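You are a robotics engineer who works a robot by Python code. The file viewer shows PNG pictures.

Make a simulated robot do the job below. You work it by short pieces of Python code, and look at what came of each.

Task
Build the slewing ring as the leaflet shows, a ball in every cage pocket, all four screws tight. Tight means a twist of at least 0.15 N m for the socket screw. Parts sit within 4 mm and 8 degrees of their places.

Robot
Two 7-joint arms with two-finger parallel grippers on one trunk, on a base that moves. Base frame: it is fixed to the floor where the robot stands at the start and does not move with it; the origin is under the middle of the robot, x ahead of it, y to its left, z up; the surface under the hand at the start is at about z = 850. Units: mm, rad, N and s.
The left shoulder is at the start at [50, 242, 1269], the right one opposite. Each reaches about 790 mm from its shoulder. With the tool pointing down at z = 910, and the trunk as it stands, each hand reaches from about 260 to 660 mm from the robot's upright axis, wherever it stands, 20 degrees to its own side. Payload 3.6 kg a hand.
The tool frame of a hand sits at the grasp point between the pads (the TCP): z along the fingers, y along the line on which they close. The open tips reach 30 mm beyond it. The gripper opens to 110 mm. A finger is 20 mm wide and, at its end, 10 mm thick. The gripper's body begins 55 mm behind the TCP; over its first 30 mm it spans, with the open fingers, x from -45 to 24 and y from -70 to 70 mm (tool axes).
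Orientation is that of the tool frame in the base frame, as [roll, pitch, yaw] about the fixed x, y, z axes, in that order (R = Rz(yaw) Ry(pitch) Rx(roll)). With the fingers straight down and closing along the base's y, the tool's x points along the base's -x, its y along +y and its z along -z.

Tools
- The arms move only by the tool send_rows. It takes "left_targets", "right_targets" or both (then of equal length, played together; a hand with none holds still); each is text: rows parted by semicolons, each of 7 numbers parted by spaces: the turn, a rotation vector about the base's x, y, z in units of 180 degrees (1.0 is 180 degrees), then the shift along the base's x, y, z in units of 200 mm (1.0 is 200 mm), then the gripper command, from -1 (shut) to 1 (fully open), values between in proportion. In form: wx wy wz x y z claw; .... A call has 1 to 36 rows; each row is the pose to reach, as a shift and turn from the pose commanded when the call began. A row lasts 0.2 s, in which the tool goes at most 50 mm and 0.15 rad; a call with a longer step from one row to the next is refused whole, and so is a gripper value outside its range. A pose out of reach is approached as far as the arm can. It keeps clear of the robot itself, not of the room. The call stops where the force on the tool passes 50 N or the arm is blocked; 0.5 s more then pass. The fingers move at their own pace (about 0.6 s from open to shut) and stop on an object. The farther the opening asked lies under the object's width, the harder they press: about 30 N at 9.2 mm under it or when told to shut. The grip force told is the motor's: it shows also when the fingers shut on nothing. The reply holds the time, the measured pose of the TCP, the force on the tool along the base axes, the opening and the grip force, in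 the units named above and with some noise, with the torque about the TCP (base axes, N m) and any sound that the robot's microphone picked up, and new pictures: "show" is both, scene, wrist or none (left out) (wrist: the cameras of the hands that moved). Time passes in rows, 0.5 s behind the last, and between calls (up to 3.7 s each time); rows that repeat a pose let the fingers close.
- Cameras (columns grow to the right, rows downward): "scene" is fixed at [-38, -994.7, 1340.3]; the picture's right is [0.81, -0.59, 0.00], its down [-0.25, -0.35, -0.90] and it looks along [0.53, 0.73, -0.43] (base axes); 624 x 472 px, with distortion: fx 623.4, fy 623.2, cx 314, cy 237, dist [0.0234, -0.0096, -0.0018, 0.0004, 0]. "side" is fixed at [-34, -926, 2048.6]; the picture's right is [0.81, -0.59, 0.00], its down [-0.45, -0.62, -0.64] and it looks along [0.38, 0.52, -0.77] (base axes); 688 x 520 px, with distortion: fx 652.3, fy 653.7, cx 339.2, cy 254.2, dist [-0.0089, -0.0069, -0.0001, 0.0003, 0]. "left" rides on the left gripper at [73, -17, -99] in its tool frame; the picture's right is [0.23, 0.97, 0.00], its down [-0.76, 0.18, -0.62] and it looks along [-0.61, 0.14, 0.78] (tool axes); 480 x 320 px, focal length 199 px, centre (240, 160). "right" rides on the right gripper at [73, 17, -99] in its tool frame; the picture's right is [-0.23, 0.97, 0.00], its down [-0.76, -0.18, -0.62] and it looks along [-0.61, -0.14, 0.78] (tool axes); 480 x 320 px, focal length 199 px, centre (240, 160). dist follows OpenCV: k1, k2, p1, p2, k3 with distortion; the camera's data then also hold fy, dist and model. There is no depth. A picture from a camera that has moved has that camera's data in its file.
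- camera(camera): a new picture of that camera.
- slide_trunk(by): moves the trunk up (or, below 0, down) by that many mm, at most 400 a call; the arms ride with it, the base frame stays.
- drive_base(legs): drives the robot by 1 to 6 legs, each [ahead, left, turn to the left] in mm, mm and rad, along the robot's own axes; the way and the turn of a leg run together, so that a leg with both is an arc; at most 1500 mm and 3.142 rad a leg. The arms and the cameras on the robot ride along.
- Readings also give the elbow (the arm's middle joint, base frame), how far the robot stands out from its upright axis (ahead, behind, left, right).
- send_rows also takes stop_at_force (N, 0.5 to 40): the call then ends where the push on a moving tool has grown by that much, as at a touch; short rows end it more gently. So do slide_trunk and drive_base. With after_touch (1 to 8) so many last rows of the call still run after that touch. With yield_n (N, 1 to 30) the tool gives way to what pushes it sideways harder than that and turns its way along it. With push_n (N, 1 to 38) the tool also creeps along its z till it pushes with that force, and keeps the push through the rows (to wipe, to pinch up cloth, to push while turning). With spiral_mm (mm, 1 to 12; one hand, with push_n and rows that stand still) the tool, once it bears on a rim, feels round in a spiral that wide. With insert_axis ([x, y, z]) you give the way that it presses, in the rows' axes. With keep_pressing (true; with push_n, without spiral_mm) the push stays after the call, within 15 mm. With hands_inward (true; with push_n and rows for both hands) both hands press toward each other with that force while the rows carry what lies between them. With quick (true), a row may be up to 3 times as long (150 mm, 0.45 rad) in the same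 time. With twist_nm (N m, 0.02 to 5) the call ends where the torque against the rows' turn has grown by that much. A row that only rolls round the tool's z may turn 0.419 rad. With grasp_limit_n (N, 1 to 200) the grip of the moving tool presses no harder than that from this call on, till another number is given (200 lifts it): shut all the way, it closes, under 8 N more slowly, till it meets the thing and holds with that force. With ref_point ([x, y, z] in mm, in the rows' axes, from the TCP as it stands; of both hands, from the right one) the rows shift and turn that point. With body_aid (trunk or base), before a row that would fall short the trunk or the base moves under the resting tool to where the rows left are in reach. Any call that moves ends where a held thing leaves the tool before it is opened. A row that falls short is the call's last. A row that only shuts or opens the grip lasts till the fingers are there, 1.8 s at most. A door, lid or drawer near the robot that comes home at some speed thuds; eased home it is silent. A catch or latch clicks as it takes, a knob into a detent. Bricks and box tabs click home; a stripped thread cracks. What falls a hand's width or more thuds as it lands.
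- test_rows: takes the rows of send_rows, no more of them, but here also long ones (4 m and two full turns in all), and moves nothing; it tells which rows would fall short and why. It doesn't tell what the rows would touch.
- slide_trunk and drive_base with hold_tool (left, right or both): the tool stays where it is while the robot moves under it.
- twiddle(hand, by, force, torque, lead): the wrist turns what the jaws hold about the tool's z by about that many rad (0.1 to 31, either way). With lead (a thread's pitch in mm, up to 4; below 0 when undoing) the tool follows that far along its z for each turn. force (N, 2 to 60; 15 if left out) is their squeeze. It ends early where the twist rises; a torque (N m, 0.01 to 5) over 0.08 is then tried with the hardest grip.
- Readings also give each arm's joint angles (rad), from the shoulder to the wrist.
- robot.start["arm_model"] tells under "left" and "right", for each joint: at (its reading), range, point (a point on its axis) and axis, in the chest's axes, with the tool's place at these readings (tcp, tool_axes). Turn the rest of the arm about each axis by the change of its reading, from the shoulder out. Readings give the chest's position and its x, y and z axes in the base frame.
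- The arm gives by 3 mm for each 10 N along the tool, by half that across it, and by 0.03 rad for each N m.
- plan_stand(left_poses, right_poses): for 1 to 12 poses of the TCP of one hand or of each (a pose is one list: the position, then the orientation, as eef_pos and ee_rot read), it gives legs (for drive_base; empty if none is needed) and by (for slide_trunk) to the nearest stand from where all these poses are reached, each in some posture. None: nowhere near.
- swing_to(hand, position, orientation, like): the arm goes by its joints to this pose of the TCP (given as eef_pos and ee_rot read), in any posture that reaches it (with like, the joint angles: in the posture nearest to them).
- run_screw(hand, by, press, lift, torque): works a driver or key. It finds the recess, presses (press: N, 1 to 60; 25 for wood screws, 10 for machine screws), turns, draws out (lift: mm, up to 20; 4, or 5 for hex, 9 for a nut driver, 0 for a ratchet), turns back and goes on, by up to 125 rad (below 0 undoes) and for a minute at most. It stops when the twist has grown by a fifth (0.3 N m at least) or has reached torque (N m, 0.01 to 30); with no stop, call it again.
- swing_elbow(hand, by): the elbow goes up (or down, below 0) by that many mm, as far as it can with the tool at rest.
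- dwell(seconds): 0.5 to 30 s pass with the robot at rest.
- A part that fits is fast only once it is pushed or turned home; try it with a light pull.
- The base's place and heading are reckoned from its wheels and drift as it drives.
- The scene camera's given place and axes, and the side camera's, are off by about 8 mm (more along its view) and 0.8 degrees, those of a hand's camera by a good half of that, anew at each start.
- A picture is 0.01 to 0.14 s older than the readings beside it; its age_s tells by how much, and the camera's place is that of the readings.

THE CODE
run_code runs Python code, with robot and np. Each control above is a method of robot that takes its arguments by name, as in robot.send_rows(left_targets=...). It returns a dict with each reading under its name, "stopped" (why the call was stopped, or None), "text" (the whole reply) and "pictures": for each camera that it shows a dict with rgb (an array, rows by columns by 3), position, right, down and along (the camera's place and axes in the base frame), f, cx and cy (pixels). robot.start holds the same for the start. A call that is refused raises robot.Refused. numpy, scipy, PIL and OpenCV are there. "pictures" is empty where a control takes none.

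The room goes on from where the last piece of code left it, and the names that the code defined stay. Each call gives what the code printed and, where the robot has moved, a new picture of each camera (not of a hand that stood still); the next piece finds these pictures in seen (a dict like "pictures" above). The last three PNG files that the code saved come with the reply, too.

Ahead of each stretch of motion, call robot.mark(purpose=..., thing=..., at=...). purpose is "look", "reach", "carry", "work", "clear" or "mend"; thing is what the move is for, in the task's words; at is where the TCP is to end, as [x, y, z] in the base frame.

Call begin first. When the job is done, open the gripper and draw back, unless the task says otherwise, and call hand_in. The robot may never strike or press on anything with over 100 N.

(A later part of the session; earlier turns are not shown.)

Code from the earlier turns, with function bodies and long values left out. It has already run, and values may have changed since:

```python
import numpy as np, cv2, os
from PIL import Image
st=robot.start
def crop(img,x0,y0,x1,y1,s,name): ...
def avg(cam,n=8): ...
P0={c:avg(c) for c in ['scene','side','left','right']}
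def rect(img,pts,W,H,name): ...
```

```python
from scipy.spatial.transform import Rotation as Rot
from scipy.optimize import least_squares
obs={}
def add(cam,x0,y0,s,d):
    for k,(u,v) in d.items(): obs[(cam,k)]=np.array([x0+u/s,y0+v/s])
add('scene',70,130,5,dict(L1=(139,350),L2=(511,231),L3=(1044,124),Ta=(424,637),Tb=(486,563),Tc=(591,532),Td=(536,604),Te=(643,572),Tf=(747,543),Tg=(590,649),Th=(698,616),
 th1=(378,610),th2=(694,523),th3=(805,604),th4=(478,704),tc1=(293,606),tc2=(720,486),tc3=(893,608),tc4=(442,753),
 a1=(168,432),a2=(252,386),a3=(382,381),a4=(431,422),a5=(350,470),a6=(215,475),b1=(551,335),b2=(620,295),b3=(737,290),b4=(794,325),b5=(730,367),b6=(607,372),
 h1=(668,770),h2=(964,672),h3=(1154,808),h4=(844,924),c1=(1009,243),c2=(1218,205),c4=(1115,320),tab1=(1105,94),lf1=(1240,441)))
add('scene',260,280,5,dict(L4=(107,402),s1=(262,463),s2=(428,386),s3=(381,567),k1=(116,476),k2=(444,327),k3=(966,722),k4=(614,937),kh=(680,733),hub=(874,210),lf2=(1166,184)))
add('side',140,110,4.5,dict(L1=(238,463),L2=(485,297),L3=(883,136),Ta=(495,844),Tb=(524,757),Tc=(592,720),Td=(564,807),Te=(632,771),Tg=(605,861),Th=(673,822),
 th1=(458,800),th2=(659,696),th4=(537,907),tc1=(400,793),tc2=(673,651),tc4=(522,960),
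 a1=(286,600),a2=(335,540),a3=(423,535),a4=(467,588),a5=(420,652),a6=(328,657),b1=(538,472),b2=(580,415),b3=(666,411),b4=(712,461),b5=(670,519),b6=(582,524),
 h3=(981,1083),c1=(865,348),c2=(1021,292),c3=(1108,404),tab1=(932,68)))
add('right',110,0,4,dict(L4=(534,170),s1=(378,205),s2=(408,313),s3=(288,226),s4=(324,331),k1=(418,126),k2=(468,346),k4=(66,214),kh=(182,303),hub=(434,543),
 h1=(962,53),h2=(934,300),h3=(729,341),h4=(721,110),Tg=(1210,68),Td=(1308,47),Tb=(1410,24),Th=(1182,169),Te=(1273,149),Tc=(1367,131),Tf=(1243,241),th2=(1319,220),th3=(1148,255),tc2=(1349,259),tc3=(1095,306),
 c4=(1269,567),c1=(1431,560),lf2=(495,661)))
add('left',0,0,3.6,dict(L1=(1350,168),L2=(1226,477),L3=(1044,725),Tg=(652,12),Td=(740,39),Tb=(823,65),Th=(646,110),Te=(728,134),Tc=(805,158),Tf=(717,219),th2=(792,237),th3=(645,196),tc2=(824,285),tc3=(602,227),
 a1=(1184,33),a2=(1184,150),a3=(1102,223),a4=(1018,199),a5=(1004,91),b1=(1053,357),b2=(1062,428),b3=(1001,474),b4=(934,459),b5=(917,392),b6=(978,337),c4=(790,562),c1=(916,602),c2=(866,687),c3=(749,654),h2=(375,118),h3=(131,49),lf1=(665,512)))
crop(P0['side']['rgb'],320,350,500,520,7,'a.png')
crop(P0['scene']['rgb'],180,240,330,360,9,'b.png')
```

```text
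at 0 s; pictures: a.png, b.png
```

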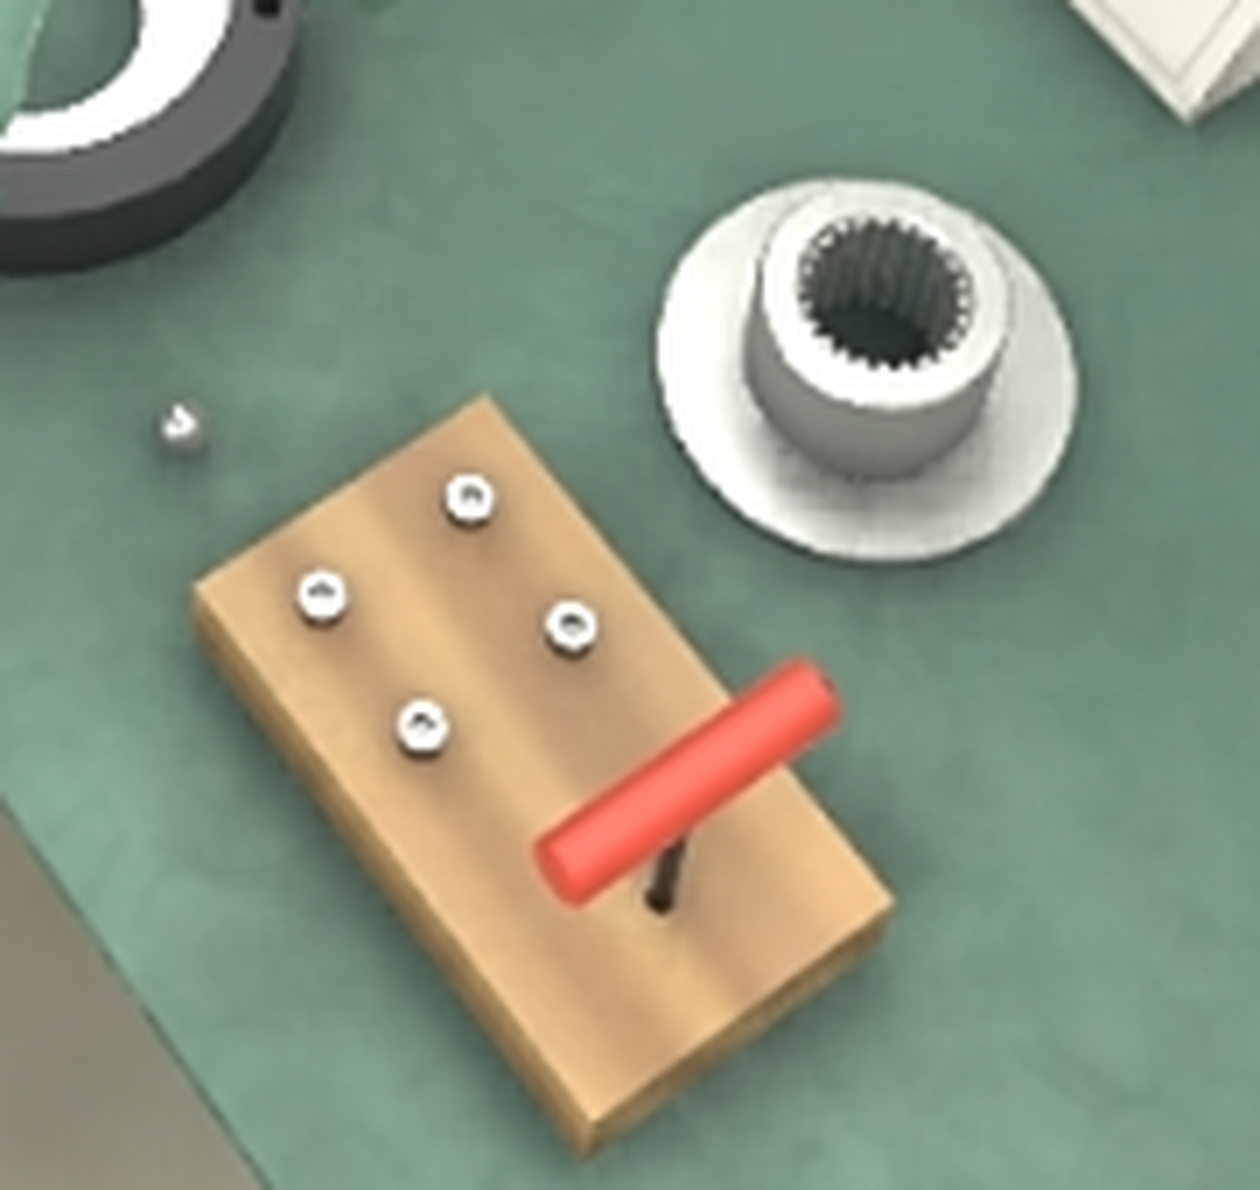

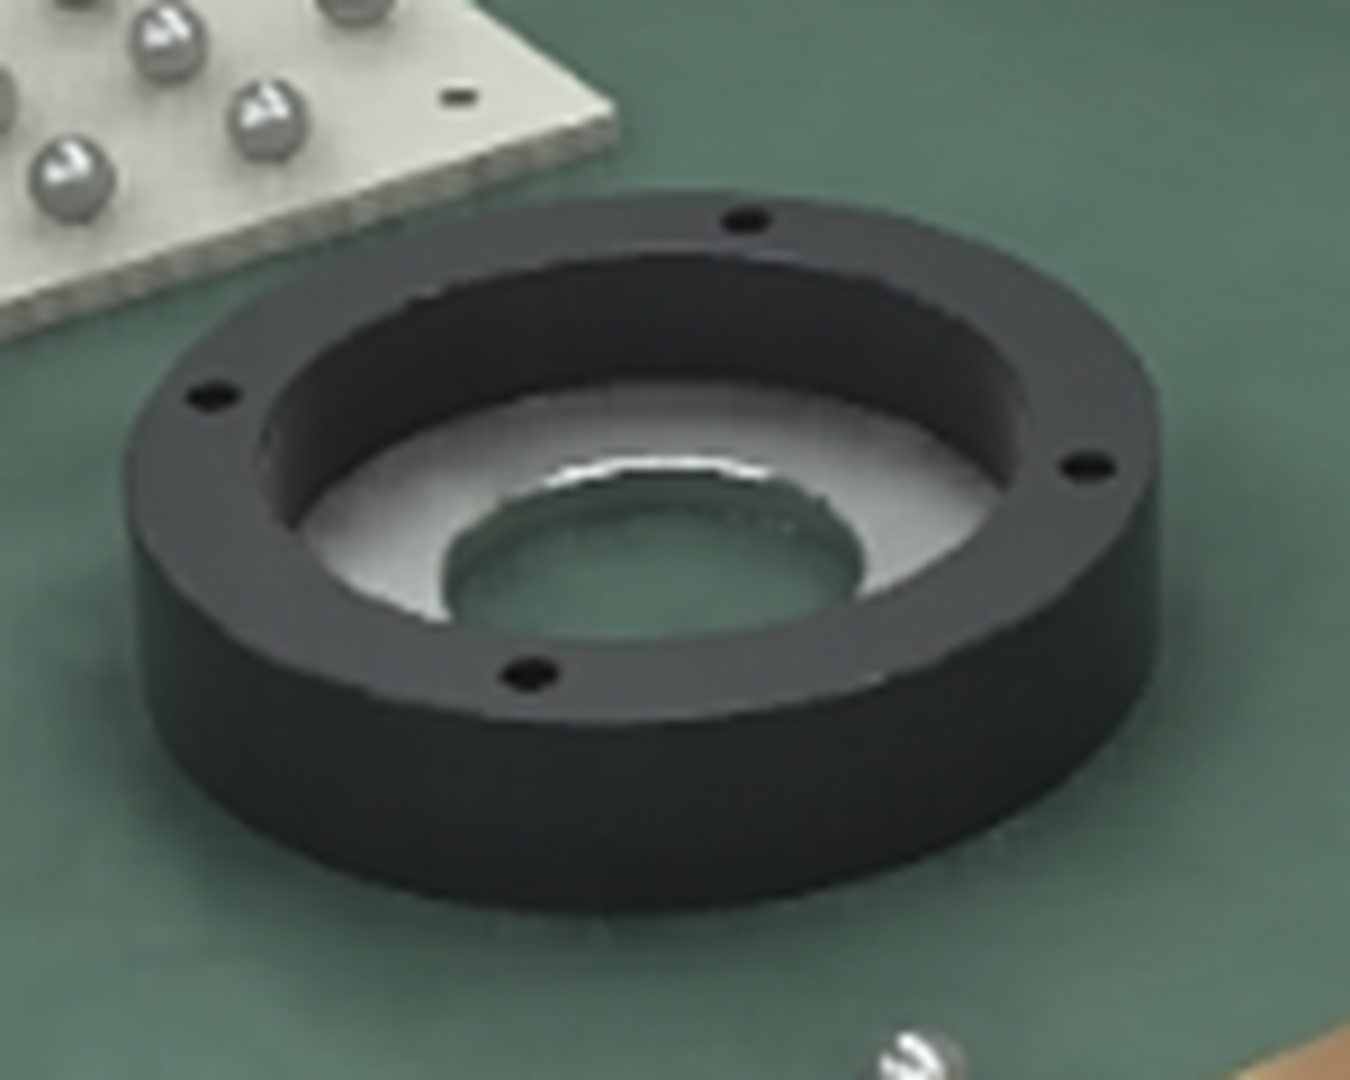

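```python
add('side',320,350,7,dict(L4=(181,427),s1=(322,596),s2=(469,497),s3=(422,726),s4=(572,626),k1=(193,590),k2=(486,393),k3=(897,903),k4=(590,1124),kh=(659,903),hub=(886,293),lf2=(1187,124)))
def Rc(p): 
    M=np.array([p['right'],p['down'],p['along']]).T
    U,_,Vt=np.linalg.svd(M); return U@Vt
CAL={c:np.zeros(6) for c in ['scene','side','left','right']}
def campose(p,cam,cal=None):
    c=CAL[cam] if cal is None else cal
    R=p['_R'] if '_R' in p else Rc(p)
    return R@Rot.from_rotvec(c[:3]).as_matrix(), np.array(p['position'])+R@c[3:]
def proj(p,cam,X,cal=None):
    R,t=campose(p,cam,cal)
    Y=(np.atleast_2d(X)-t)@R
    x=Y[:,0]/Y[:,2]; y=Y[:,1]/Y[:,2]
    if 'dist' in p:
        k1,k2,p1,p2,k3=p['dist']; r2=x*x+y*y; g=1+k1*r2+k2*r2**2+k3*r2**3
        x,y=x*g+2*p1*x*y+p2*(r2+2*x*x), y*g+p1*(r2+2*y*y)+2*p2*x*y
    o=np.stack([p['cx']+p['f']*x,p['cy']+p.get('fy',p['f'])*y],1)
    return o if np.ndim(X)>1 else o[0]
def ray(p,cam,uv):
    R,t=campose(p,cam)
    x=(uv[0]-p['cx'])/p['f']; y=(uv[1]-p['cy'])/p.get('fy',p['f'])
    if 'dist' in p:
        x,y=cv2.undistortPoints(np.array([[[x,y]]],float),np.eye(3),np.array(p['dist']))[0,0]
    d=R@np.array([x,y,1.]); return t,d/np.linalg.norm(d)
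def onz(p,cam,uv,z):
    t,d=ray(p,cam,uv); return t+d*(z-t[2])/d[2]
def toolR(e): return Rot.from_euler('xyz',e).as_matrix()
names=sorted({k for c,k in obs if sum(1 for c2,k2 in obs if k2==k)>=2})
def tri(k):
    A=np.zeros((3,3));b=np.zeros(3)
    for (c,k2),uv in obs.items():
        if k2==k:
            t,d=ray(P0[c],c,uv); M=np.eye(3)-np.outer(d,d); A+=M;b+=M@t
    return np.linalg.solve(A,b)
X0=np.array([tri(k) for k in names])
for c in P0: P0[c]['_R']=Rc(P0[c])
fing=[('right',(10,-55,30),(110+224/4,523/4)),('right',(-10,-55,30),(110+267/4,601/4)),('right',(10,55,30),(110+840/4,393/4)),('right',(-10,55,30),(110+839/4,490/4)),
('left',(10,-55,30),(604/3.6,391/3.6)),('left',(-10,-55,30),(605/3.6,470/3.6)),('left',(10,55,30),(1123/3.6,503/3.6)),('left',(-10,55,30),(1093/3.6,566/3.6))]
cams=['scene','side','left','right']
groups=[['L1','L2','L3','L4'],['Ta','Tb','Tc','Td','Te','Tf','Tg','Th'],['th1','th2','th3','th4','tc1','tc2','tc3','tc4'],['a%d'%i for i in range(1,7)]+['b%d'%i for i in range(1,7)],['h1','h2','h3','h4'],['c1','c2','c3','c4'],['s1','s2','s3','s4'],['k1','k2','k3','k4','kh']]
ix={k:i for i,k in enumerate(names)}
def res(v):
    cal={c:v[6*i:6*i+6] for i,c in enumerate(cams)}
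    X=v[24:].reshape(-1,3); r=[]
    for c in cams:
        ks=[k for c2,k in obs if c2==c and k in ix]
        r.append(((proj(P0[c],c,X[[ix[k] for k in ks]],cal[c])-np.array([obs[(c,k)] for k in ks]))/0.3).ravel())
        s=(0.008,5) if c in('scene','side') else (0.005,3)
        r.append(cal[c][:3]/s[0]); r.append(cal[c][3:]/s[1])
    for c,pt,uv in fing:
        W=np.array(st[c+'_eef_pos'])+toolR(st[c+'_ee_rot'])@np.array(pt)
        r.append((proj(P0[c],c,W,cal[c])-uv)/1.0)
    for g in groups:
        z=X[[ix[k] for k in g],2]; r.append((z-z.mean())/0.3)
    return np.concatenate(r)
sol=least_squares(res,np.r_[np.zeros(24),X0.ravel()],loss='soft_l1',x_scale=np.r_[np.tile([.01]*3+[5]*3,4),np.ones(X0.size)])
for i,c in enumerate(cams): CAL[c]=sol.x[6*i:6*i+6]; print(c,np.round(np.degrees(CAL[c][:3]),2),np.round(CAL[c][3:],1))
PT={k:sol.x[24:].reshape(-1,3)[i] for k,i in ix.items()}
for k in names: print(k,np.round(PT[k],1),[np.round(np.linalg.norm(proj(P0[c],c,PT[k])-obs[(c,k)]),1) for c in cams if (c,k) in obs])
for c,pt,uv in fing:
    W=np.array(st[c+'_eef_pos'])+toolR(st[c+'_ee_rot'])@np.array(pt); print(c,np.round(proj(P0[c],c,W)-uv,1))
```

```text
scene [-0.42  1.43  0.63] [-0.9 -3.8  3.5]
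side [ 0.04 -0.16 -0.13] [2.6 3.8 0.7]
left [-0.07 -0.08  0.11] [-1.7 -2.  -4.1]
right [-0.11  0.1   0.01] [-3.   3.6  3.4]
L1 [340.1 209.5 854.5] [np.float64(0.0), np.float64(0.1), np.float64(0.1)]
L2 [523.1 245.1 854.5] [np.float64(0.0), np.float64(0.5), np.float64(0.4)]
L3 [797.9 222.6 854.5] [np.float64(0.2), np.float64(0.3), np.float64(0.1)]
L4 [ 328.3 -455.   854.5] [np.float64(0.1), np.float64(0.3), np.float64(0.2)]
Ta [ 317.5 -108.   861.9] [np.float64(0.0), np.float64(0.0)]
Tb [358.5 -68.8 861.8] [np.float64(0.3), np.float64(0.2), np.float64(0.1), np.float64(0.2)]
Tc [398.8 -70.1 861.9] [np.float64(0.1), np.float64(0.2), np.float64(0.1), np.float64(0.0)]
Td [ 357.6 -108.8  861.8] [np.float64(0.0), np.float64(0.1), np.float64(0.1), np.float64(0.2)]
Te [ 397.4 -110.1  861.9] [np.float64(0.2), np.float64(0.2), np.float64(0.1), np.float64(0.3)]
Tf [ 437.8 -111.4  861.9] [np.float64(0.0), np.float64(0.0), np.float64(0.0)]
Tg [ 356.5 -149.3  861.9] [np.float64(0.2), np.float64(0.1), np.float64(0.2), np.float64(0.3)]
Th [ 396.3 -150.4  862. ] [np.float64(0.1), np.float64(0.5), np.float64(0.1), np.float64(0.1)]
a1 [308.9  91.6 867.8] [np.float64(0.1), np.float64(0.1), np.float64(0.0)]
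a2 [351.4 114.8 867.8] [np.float64(0.3), np.float64(0.2), np.float64(0.2)]
a3 [392.2  89.1 867.8] [np.float64(0.2), np.float64(0.2), np.float64(0.1)]
a4 [391.1  41.6 867.8] [np.float64(0.3), np.float64(0.2), np.float64(0.1)]
a5 [348.5  18.3 867.8] [np.float64(0.2), np.float64(0.1), np.float64(0.1)]
a6 [307.9  43.8 867.8] [np.float64(0.1), np.float64(0.1)]
b1 [466.6  92.1 867.8] [np.float64(0.2), np.float64(0.1), np.float64(0.1)]
b2 [509.2 115.5 867.7] [np.float64(0.2), np.float64(0.2), np.float64(0.1)]
b3 [549.8  89.5 867.8] [np.float64(0.1), np.float64(0.2), np.float64(0.2)]
b4 [549.   42.4 867.8] [np.float64(0.1), np.float64(0.1), np.float64(0.1)]
b5 [506.3  19.2 867.8] [np.float64(0.0), np.float64(0.2), np.float64(0.1)]
b6 [465.6  44.6 867.8] [np.float64(0.2), np.float64(0.1), np.float64(0.2)]
c1 [669.6  64.1 868.8] [np.float64(0.1), np.float64(0.1), np.float64(0.0), np.float64(0.1)]
c2 [770.6  48.1 868.7] [np.float64(0.2), np.float64(0.1), np.float64(0.1)]
c3 [753.6 -53.1 868.8] [np.float64(0.1), np.float64(0.1)]
c4 [653.1 -35.7 868.8] [np.float64(0.1), np.float64(0.0), np.float64(0.1)]
h1 [ 322.3 -267.7  882.8] [np.float64(0.1), np.float64(0.1)]
h2 [ 424.7 -270.1  882.8] [np.float64(0.3), np.float64(0.3), np.float64(0.1)]
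h3 [ 421.6 -372.1  882.8] [np.float64(0.1), np.float64(0.2), np.float64(0.1), np.float64(0.3)]
h4 [ 319.8 -369.2  882.7] [np.float64(0.1), np.float64(0.1)]
hub [ 499.9 -554.5  894.9] [np.float64(0.1), np.float64(0.1), np.float64(0.4)]
k1 [ 296.9 -503.2  876.1] [np.float64(0.5), np.float64(0.5), np.float64(0.7)]
k2 [ 397.  -505.9  876.1] [np.float64(0.0), np.float64(0.2), np.float64(0.3)]
k3 [ 392.1 -680.5  876.2] [np.float64(0.2), np.float64(0.6)]
k4 [ 292.3 -677.8  876.2] [np.float64(0.1), np.float64(0.3), np.float64(0.2)]
kh [ 342.5 -645.   875.8] [np.float64(0.3), np.float64(0.1), np.float64(0.6)]
lf1 [ 643.1 -130.1  851.2] [np.float64(0.2), np.float64(0.3)]
lf2 [ 632.4 -551.   848.3] [np.float64(0.1), np.float64(0.0), np.float64(0.6)]
s1 [ 321.2 -528.8  884.1] [np.float64(0.1), np.float64(0.1), np.float64(0.1)]
s2 [ 371.  -530.   884.1] [np.float64(0.1), np.float64(0.1), np.float64(0.2)]
s3 [ 320.  -573.6  884.1] [np.float64(0.1), np.float64(0.1), np.float64(0.1)]
s4 [ 370.  -575.3  884.1] [np.float64(0.0), np.float64(0.0)]
tab1 [867.8 267.1 845.2] [np.float64(0.1), np.float64(0.1)]
tc1 [297.4 -46.4 854.5] [np.float64(0.1), np.float64(0.1)]
tc2 [461.7 -49.3 854.4] [np.float64(0.1), np.float64(0.2), np.float64(0.5), np.float64(0.4)]
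tc3 [ 458.1 -173.4  854.6] [np.float64(0.2), np.float64(0.2), np.float64(0.2)]
tc4 [ 293.8 -170.5  854.4] [np.float64(0.1), np.float64(0.1)]
th1 [318.9 -67.5 854.5] [np.float64(0.2), np.float64(0.2)]
th2 [438.9 -71.  854.4] [np.float64(0.2), np.float64(0.0), np.float64(0.3), np.float64(0.1)]
th3 [ 437.  -151.4  854.4] [np.float64(0.1), np.float64(0.1), np.float64(0.1)]
th4 [ 316.6 -148.2  854.4] [np.float64(0.0), np.float64(0.0)]
right [ 0.2 -0.8]
right [0.8 1. ]
right [-0.2 -1.3]
right [-0.5  0.9]
left [-0.1 -0.5]
left [-0.5  1.9]
left [ 1.3 -1.4]
left [-1.1  0.9]
at 0 s; pictures: none, as the robot has not moved
```

```python
from scipy.ndimage import map_coordinates
np.set_printoptions(suppress=True,linewidth=160,precision=2)
def ortho(p,cam,c,z,half,ppm=5):
    n=int(2*half*ppm); g=(np.arange(n)+.5)/ppm-half
    # image: up=+x, left=+y
    xx=c[0]-g[:,None]+0*g[None,:]; yy=c[1]-g[None,:]+0*g[:,None]
    uv=proj(p,cam,np.stack([xx.ravel(),yy.ravel(),np.full(n*n,z)],1))-.5
    return cv2.remap(p['rgb'],uv[:,0].reshape(n,n).astype(np.float32),uv[:,1].reshape(n,n).astype(np.float32),cv2.INTER_CUBIC)
def overlay(p,cam,box,s,circles=(),pts=(),name=None):
    x0,y0,x1,y1=box
    im=np.array(Image.fromarray(p['rgb'][y0:y1,x0:x1]).resize((int((x1-x0)*s),int((y1-y0)*s)),Image.BICUBIC))
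    for (cx,cy,z,r) in circles:
        n=max(12,int(r*2)); a=np.linspace(0,2*np.pi,n,endpoint=False)
        uv=proj(p,cam,np.stack([cx+r*np.cos(a),cy+r*np.sin(a),z+0*a],1))
        for u,v in uv: cv2.circle(im,(int((u-x0)*s),int((v-y0)*s)),1,(255,0,0),-1)
    for X in pts:
        u,v=proj(p,cam,np.array(X,float)); cv2.drawMarker(im,(int((u-x0)*s),int((v-y0)*s)),(255,0,255),cv2.MARKER_CROSS,10,1)
    if name: Image.fromarray(im).save(name)
    return im
def circfit(views,c0,fixz=None):
    # views: list of (p,cam,uv list); fit centre, z, r
    def r(v):
        z=v[2] if fixz is None else fixz
        o=[]
        for p,cam,uvs in views:
            for uv in uvs:
                o.append(np.linalg.norm(onz(p,cam,uv,z)[:2]-v[:2])-v[3])
        return o
    s=least_squares(r,c0,loss='soft_l1',f_scale=.5); return s.x,np.std(s.fun)
H=np.mean([PT['h%d'%i] for i in range(1,5)],0); CA=np.mean([PT['a%d'%i] for i in range(1,7)],0); CB=np.mean([PT['b%d'%i] for i in range(1,7)],0); CV=np.mean([PT['c%d'%i] for i in range(1,5)],0)
print(H,CA,CB,CV)
for g,c in (('h',H),('a',CA),('b',CB),('c',CV)):
    print(g,[(round(float(np.linalg.norm((PT[k]-c)[:2])),1),round(float(np.degrees(np.arctan2(*(PT[k]-c)[1::-1]))),1)) for k in names if k[0]==g and k[1].isdigit()])
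overlay(P0['scene'],'scene',(180,240,330,360),9,[(H[0],H[1],882.8,82),(H[0],H[1],882.8,61),(H[0],H[1],847.8,82),(H[0],H[1],856,61),(H[0],H[1],856,35)],name='a.png')
overlay(P0['scene'],'scene',(80,160,350,250),5.4,[(CA[0],CA[1],867.8,60),(CA[0],CA[1],867.8,36),(CA[0],CA[1],859.8,60),(CB[0],CB[1],867.8,60),(CB[0],CB[1],867.8,36),(CV[0],CV[1],868.8,82),(CV[0],CV[1],868.8,36),(CV[0],CV[1],847.8,82)],name='b.png')
hb=PT['hub']
overlay(P0['scene'],'scene',(375,295,490,390),11,[(hb[0],hb[1],hb[2],33),(hb[0],hb[1],hb[2],23),(hb[0],hb[1],854,33),(hb[0],hb[1],854,57),(hb[0],hb[1],847.8,57)],name='c.png')
```

```text
[ 372.09 -319.78  882.77] [350.01  66.53 867.8 ] [507.75  67.21 867.79] [711.73   5.81 868.77]
h [(72.0, 133.7), (72.3, 43.4), (72.0, -46.6), (72.0, -136.6)]
a [(48.1, 148.6), (48.3, 88.4), (47.8, 28.1), (48.1, -31.2), (48.3, -91.7), (47.8, -151.7)]
b [(48.1, 148.8), (48.3, 88.3), (47.6, 27.9), (48.2, -31.0), (48.0, -91.7), (47.8, -151.7)]
c [(71.9, 125.9), (72.4, 35.7), (72.3, -54.6), (71.9, -144.7)]
at 0 s; pictures: a.png, b.png, c.png
```

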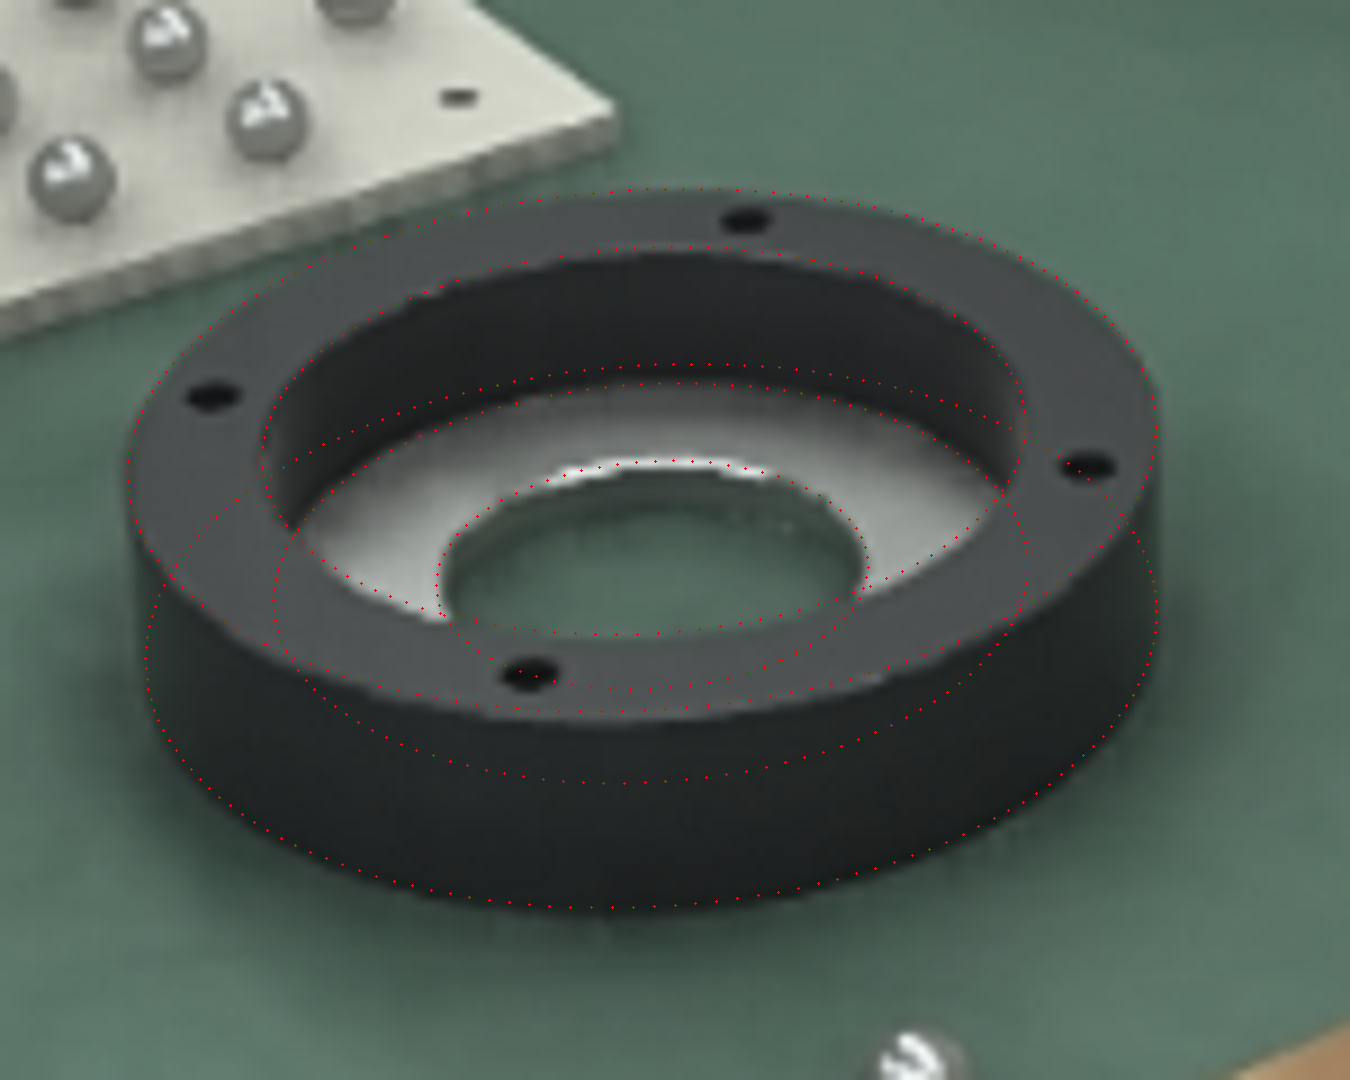

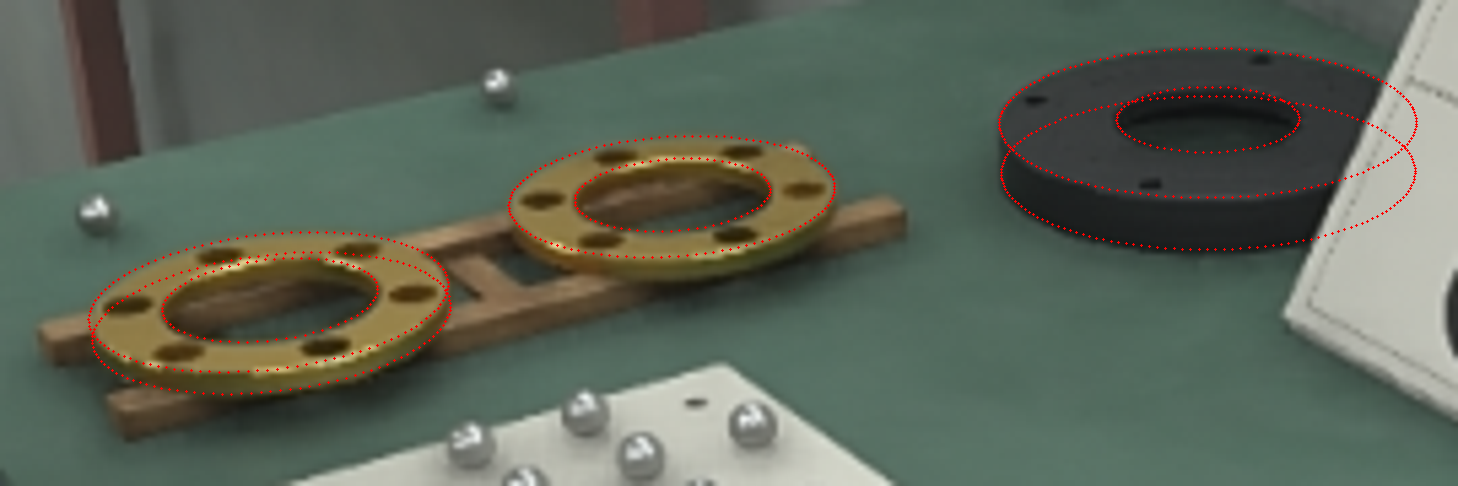

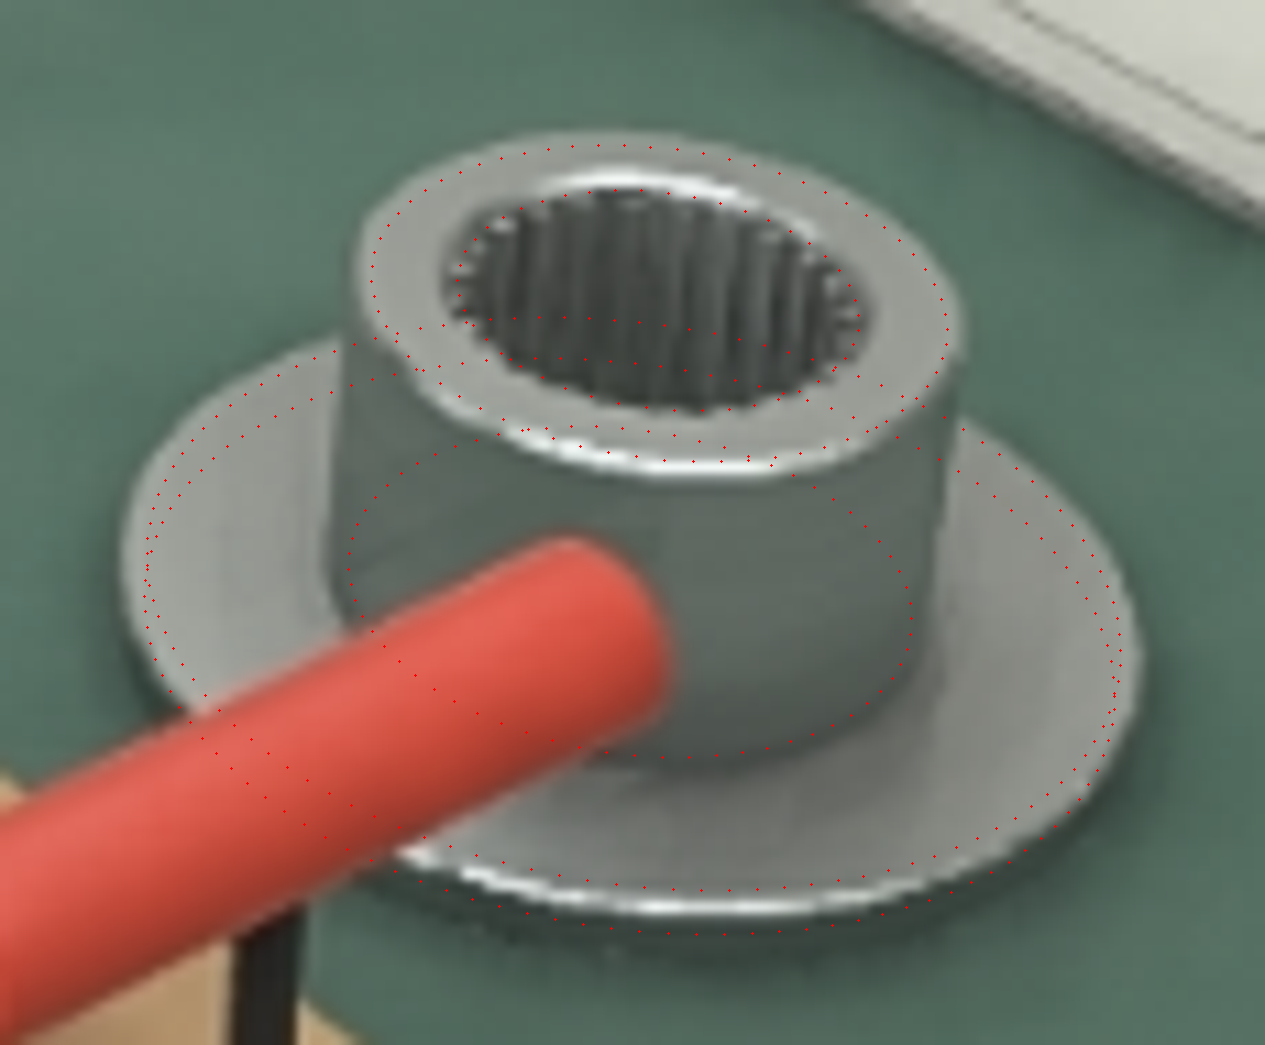

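```python
def Rdown(yaw_deg=0,tilt=None):
    R=Rot.from_euler('z',yaw_deg,degrees=True).as_matrix()@np.diag([-1.,1,-1])
    return R
def pose(p,R): return [float(a) for a in p]+[float(a) for a in Rot.from_matrix(R).as_euler('xyz')]
def ps(hand,lst):
    try:
        r=robot.plan_stand(**{hand+'_poses':lst}); return r['text']
    except Exception as e: return 'EXC '+str(e)
T=dict(H=(372,-320,890),CA=(350,66,890),CB=(508,67,890),CV=(712,6,890),L1=(340,210,882),L2=(523,245,882),L3=(798,223,882),hub=(500,-554,900),key=(342,-645,940))
for k,v in T.items():
    for h in ('left','right'):
        print(k,h,ps(h,[pose(v,Rdown(0))]))
crop(P0['scene']['rgb'],160,0,350,140,7,'a.png')
```

```text
H left legs: [[75.0, -150.0, 0.0]]
by: -100.0
H right legs: []
by: 0.0
CA left legs: []
by: 0.0
CA right legs: []
by: 0.0
CB left legs: []
by: -100.0
CB right legs: [[75.0, 0.0, 0.0], [0.0, 0.0, 0.262]]
by: 0.0
CV left legs: [[75.0, -75.0, 0.0], [0.0, 0.0, -0.524]]
by: -100.0
CV right legs: [[75.0, 0.0, 0.0], [0.0, 0.0, 0.524]]
by: -100.0
L1 left legs: []
by: 0.0
L1 right legs: [[0.0, 75.0, 0.0]]
by: -100.0
L2 left legs: []
by: -100.0
L2 right legs: [[0.0, 75.0, 0.0], [0.0, 0.0, 0.524]]
by: -100.0
L3 left legs: [[150.0, -75.0, 0.0], [0.0, 0.0, -1.047]]
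by: 0.0
L3 right legs: [[75.0, 0.0, 0.0], [0.0, 0.0, 1.571]]
by: -100.0
hub left legs: [[150.0, -525.0, 0.0]]
by: 0.0
hub right legs: [[75.0, -75.0, 0.0]]
by: 0.0
key left legs: [[75.0, -525.0, 0.0]]
by: 0.0
key right legs: []
by: -100.0
at 0 s; pictures: scene, side, a.png
```

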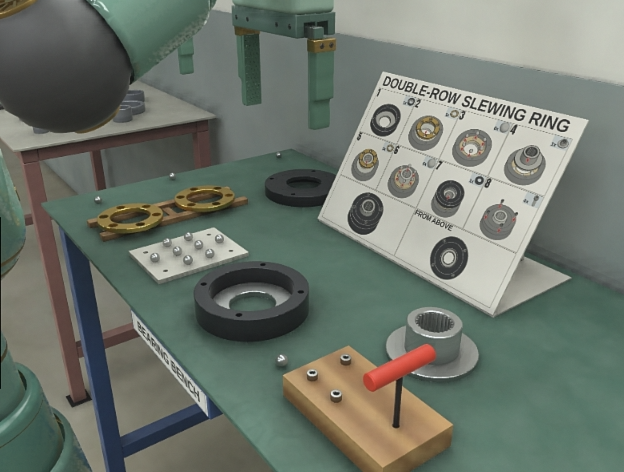

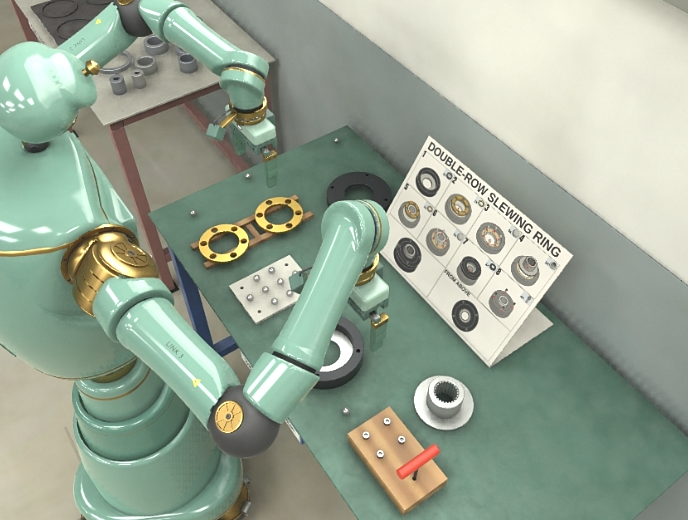

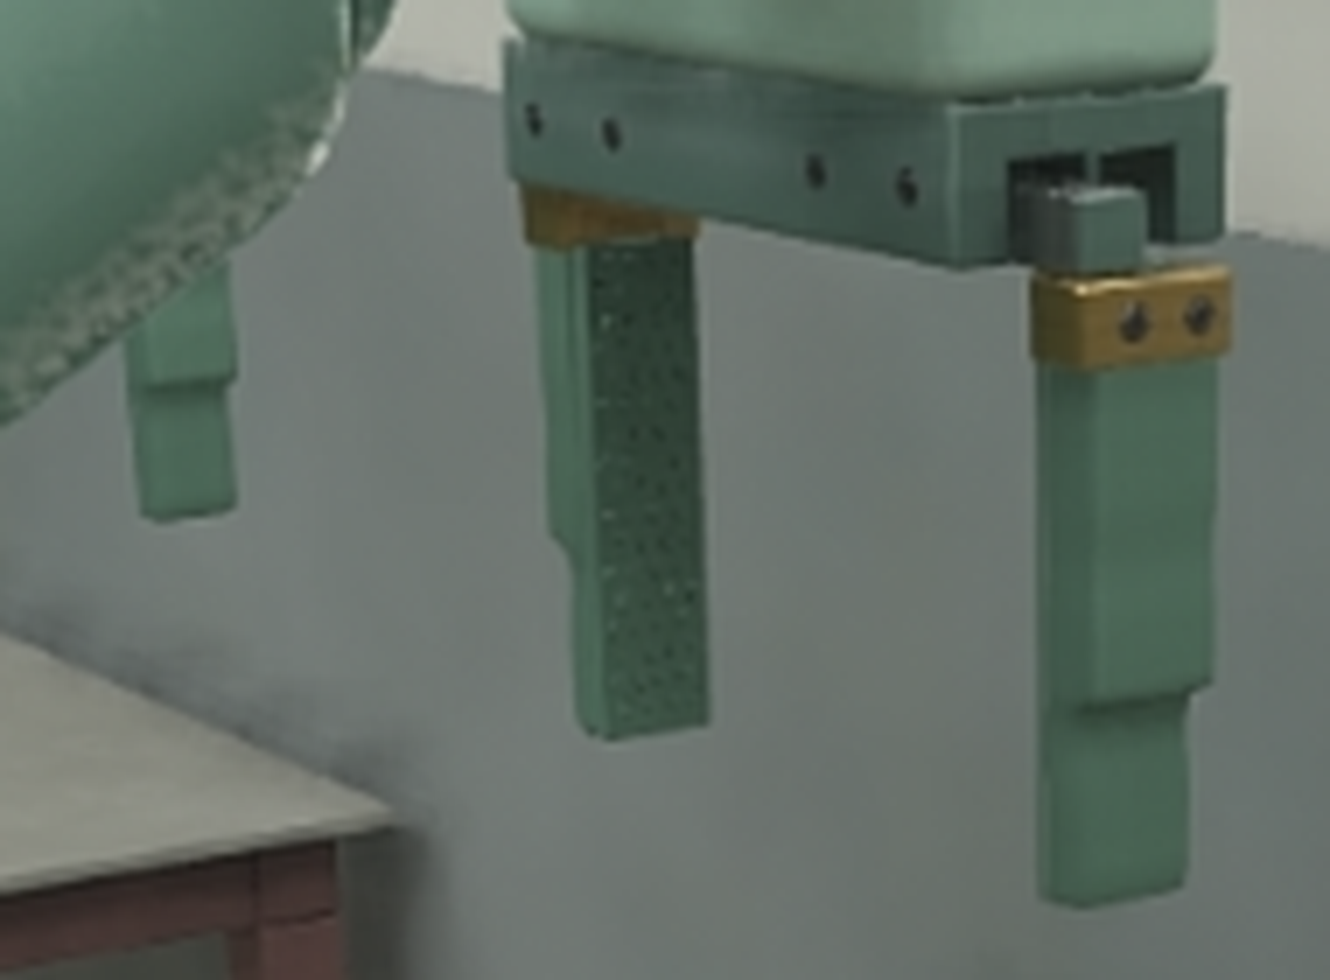

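```python
def ps2(L,R):
    try:
        kw={}
        if L: kw['left_poses']=L
        if R: kw['right_poses']=R
        return robot.plan_stand(**kw)['text'].replace('\n',' ')
    except Exception as e: return 'EXC '+str(e)
pp=lambda k,yaw=0: pose(T[k],Rdown(yaw))
print(1,ps2([pp('H',-60),pp('CA',-30),pp('CB'),pp('CV'),pp('L1'),pp('L2'),pp('L3')],[pp('H'),pp('hub'),pp('key')]))
print(2,ps2([pp('H',-60),pp('CB'),pp('CV'),pp('L2'),pp('L3')],[pp('H'),pp('hub'),pp('key')]))
print(3,ps2([pp('H',-60),pp('CB'),pp('CV'),pp('L2'),pp('L3')],None))
print(4,ps2([pp('H',-60),pp('CA'),pp('CB'),pp('L1'),pp('L2')],[pp('H'),pp('hub'),pp('key')]))
print(5,ps2([pp('H',-60),pp('CV')],[pp('H'),pp('hub'),pp('key')]))
print(6,ps2([pp('H',-60),pp('CA'),pp('CB'),pp('L1'),pp('L2'),pp('CV')],[pp('H'),pp('hub'),pp('key')]))
def rowstr(rows): return '; '.join(' '.join('%.5f'%a for a in r) for r in rows)
def mkrow(p0,R0,p,R,g):
    return list(Rot.from_matrix(R@R0.T).as_rotvec()/np.pi)+list((np.array(p)-p0)/200)+[g]
p0=np.array(st['right_eef_pos']);R0=toolR(st['right_ee_rot'])
for k in ['hub','key','CA','CB','H']:
    print(k,robot.test_rows(right_targets=rowstr([mkrow(p0,R0,T[k],Rdown(0),1)]))['text'])
p0=np.array(st['left_eef_pos']);R0=toolR(st['left_ee_rot'])
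for k in ['CV','L3','L2','CB','H']:
    print(k,robot.test_rows(left_targets=rowstr([mkrow(p0,R0,T[k],Rdown(0),1)]))['text'])
```

```text
1 legs: None by: None
2 legs: [[150.0, -150.0, 0.0], [0.0, 0.0, -0.524]] by: 0.0
3 legs: [[150.0, -75.0, 0.0], [0.0, 0.0, -0.524]] by: 0.0
4 legs: [[150.0, -150.0, 0.0]] by: 0.0
5 legs: [[150.0, -150.0, 0.0], [0.0, 0.0, -0.262]] by: 0.0
6 legs: [[150.0, -150.0, 0.0]] by: 0.0
hub every row is in reach
key every row is in reach
CA every row is in reach
CB right hand would fall short: row 1 (row 1: the arm would meet the other arm; short by 258.0 mm and 0.0 rad; another posture of the arm reaches the last pose; with body_aid the robot looks for a place from which the rows are in reach)
H every row is in reach
CV left hand would fall short: row 1 (row 1: joint 7 at its end (1 is at the shoulder); short by 171.0 mm and 0.0 rad; the last pose is in reach with the trunk moved by -350.0 mm; with body_aid the robot looks for a place from which the rows are in reach)
L3 left hand would fall short: row 1 (row 1: joint 7 at its end (1 is at the shoulder); short by 264.0 mm and 0.0 rad; no clear posture reaches the last pose from here; it does with the base 100.0 mm ahead and 0.0 to the left and the trunk moved by -300.0; with body_aid the robot looks for a place from which the rows are in reach)
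L2 every row is in reach
CB every row is in reach
H left hand would fall short: row 1 (row 1: joint 2 at its end (1 is at the shoulder); short by 189.0 mm and 0.0 rad; no clear posture reaches the last pose from here; it does with the base 0.0 mm ahead and -200.0 to the left; with body_aid the robot looks for a place from which the rows are in reach)
at 0 s; pictures: scene, side
```

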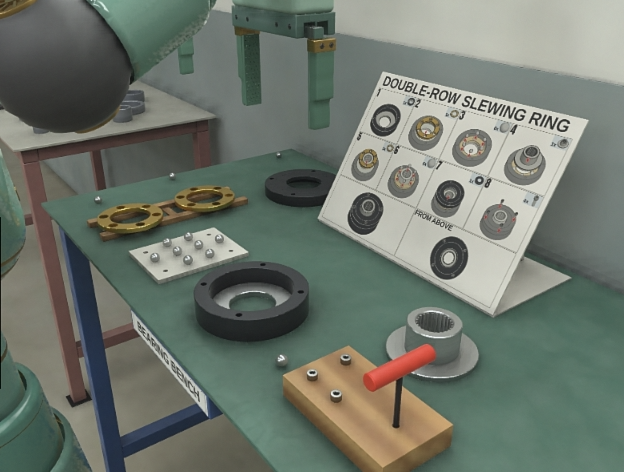

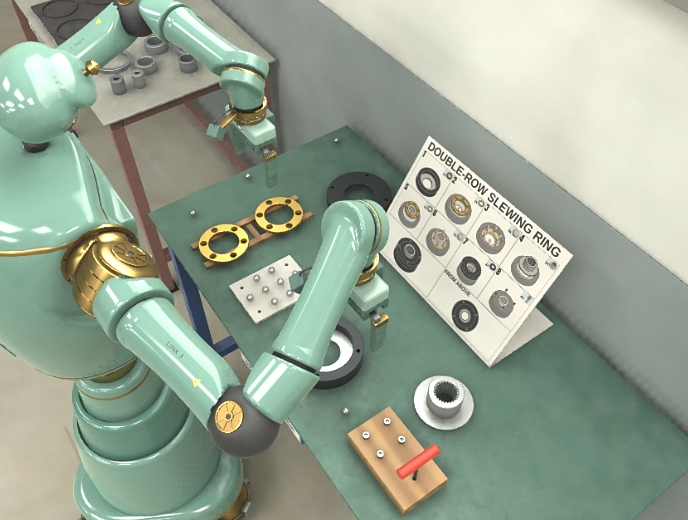

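```python
for uv in [(140+38/4.5,110+467/4.5),(320+270/7,350+1190/7),(320+2/7,350+795/7)]: print(onz(P0['side'],'side',uv,846.5))
im=overlay(P0['side'],'side',(0,100,400,520),3,[(0,0,850,120),(0,0,700,130),(0,0,500,150),(0,0,200,270),(0,0,1000,130)],name='a.png')
im=overlay(P0['scene'],'scene',(0,130,300,472),3.5,[(0,0,850,120),(0,0,700,130),(0,0,500,150),(0,0,200,270),(0,0,1000,130)],name='b.png')
```

```text
[250.15 280.98 846.5 ]
[ 223.15 -635.74  846.5 ]
[ 227.69 -509.98  846.5 ]
at 0 s; pictures: a.png, b.png
```

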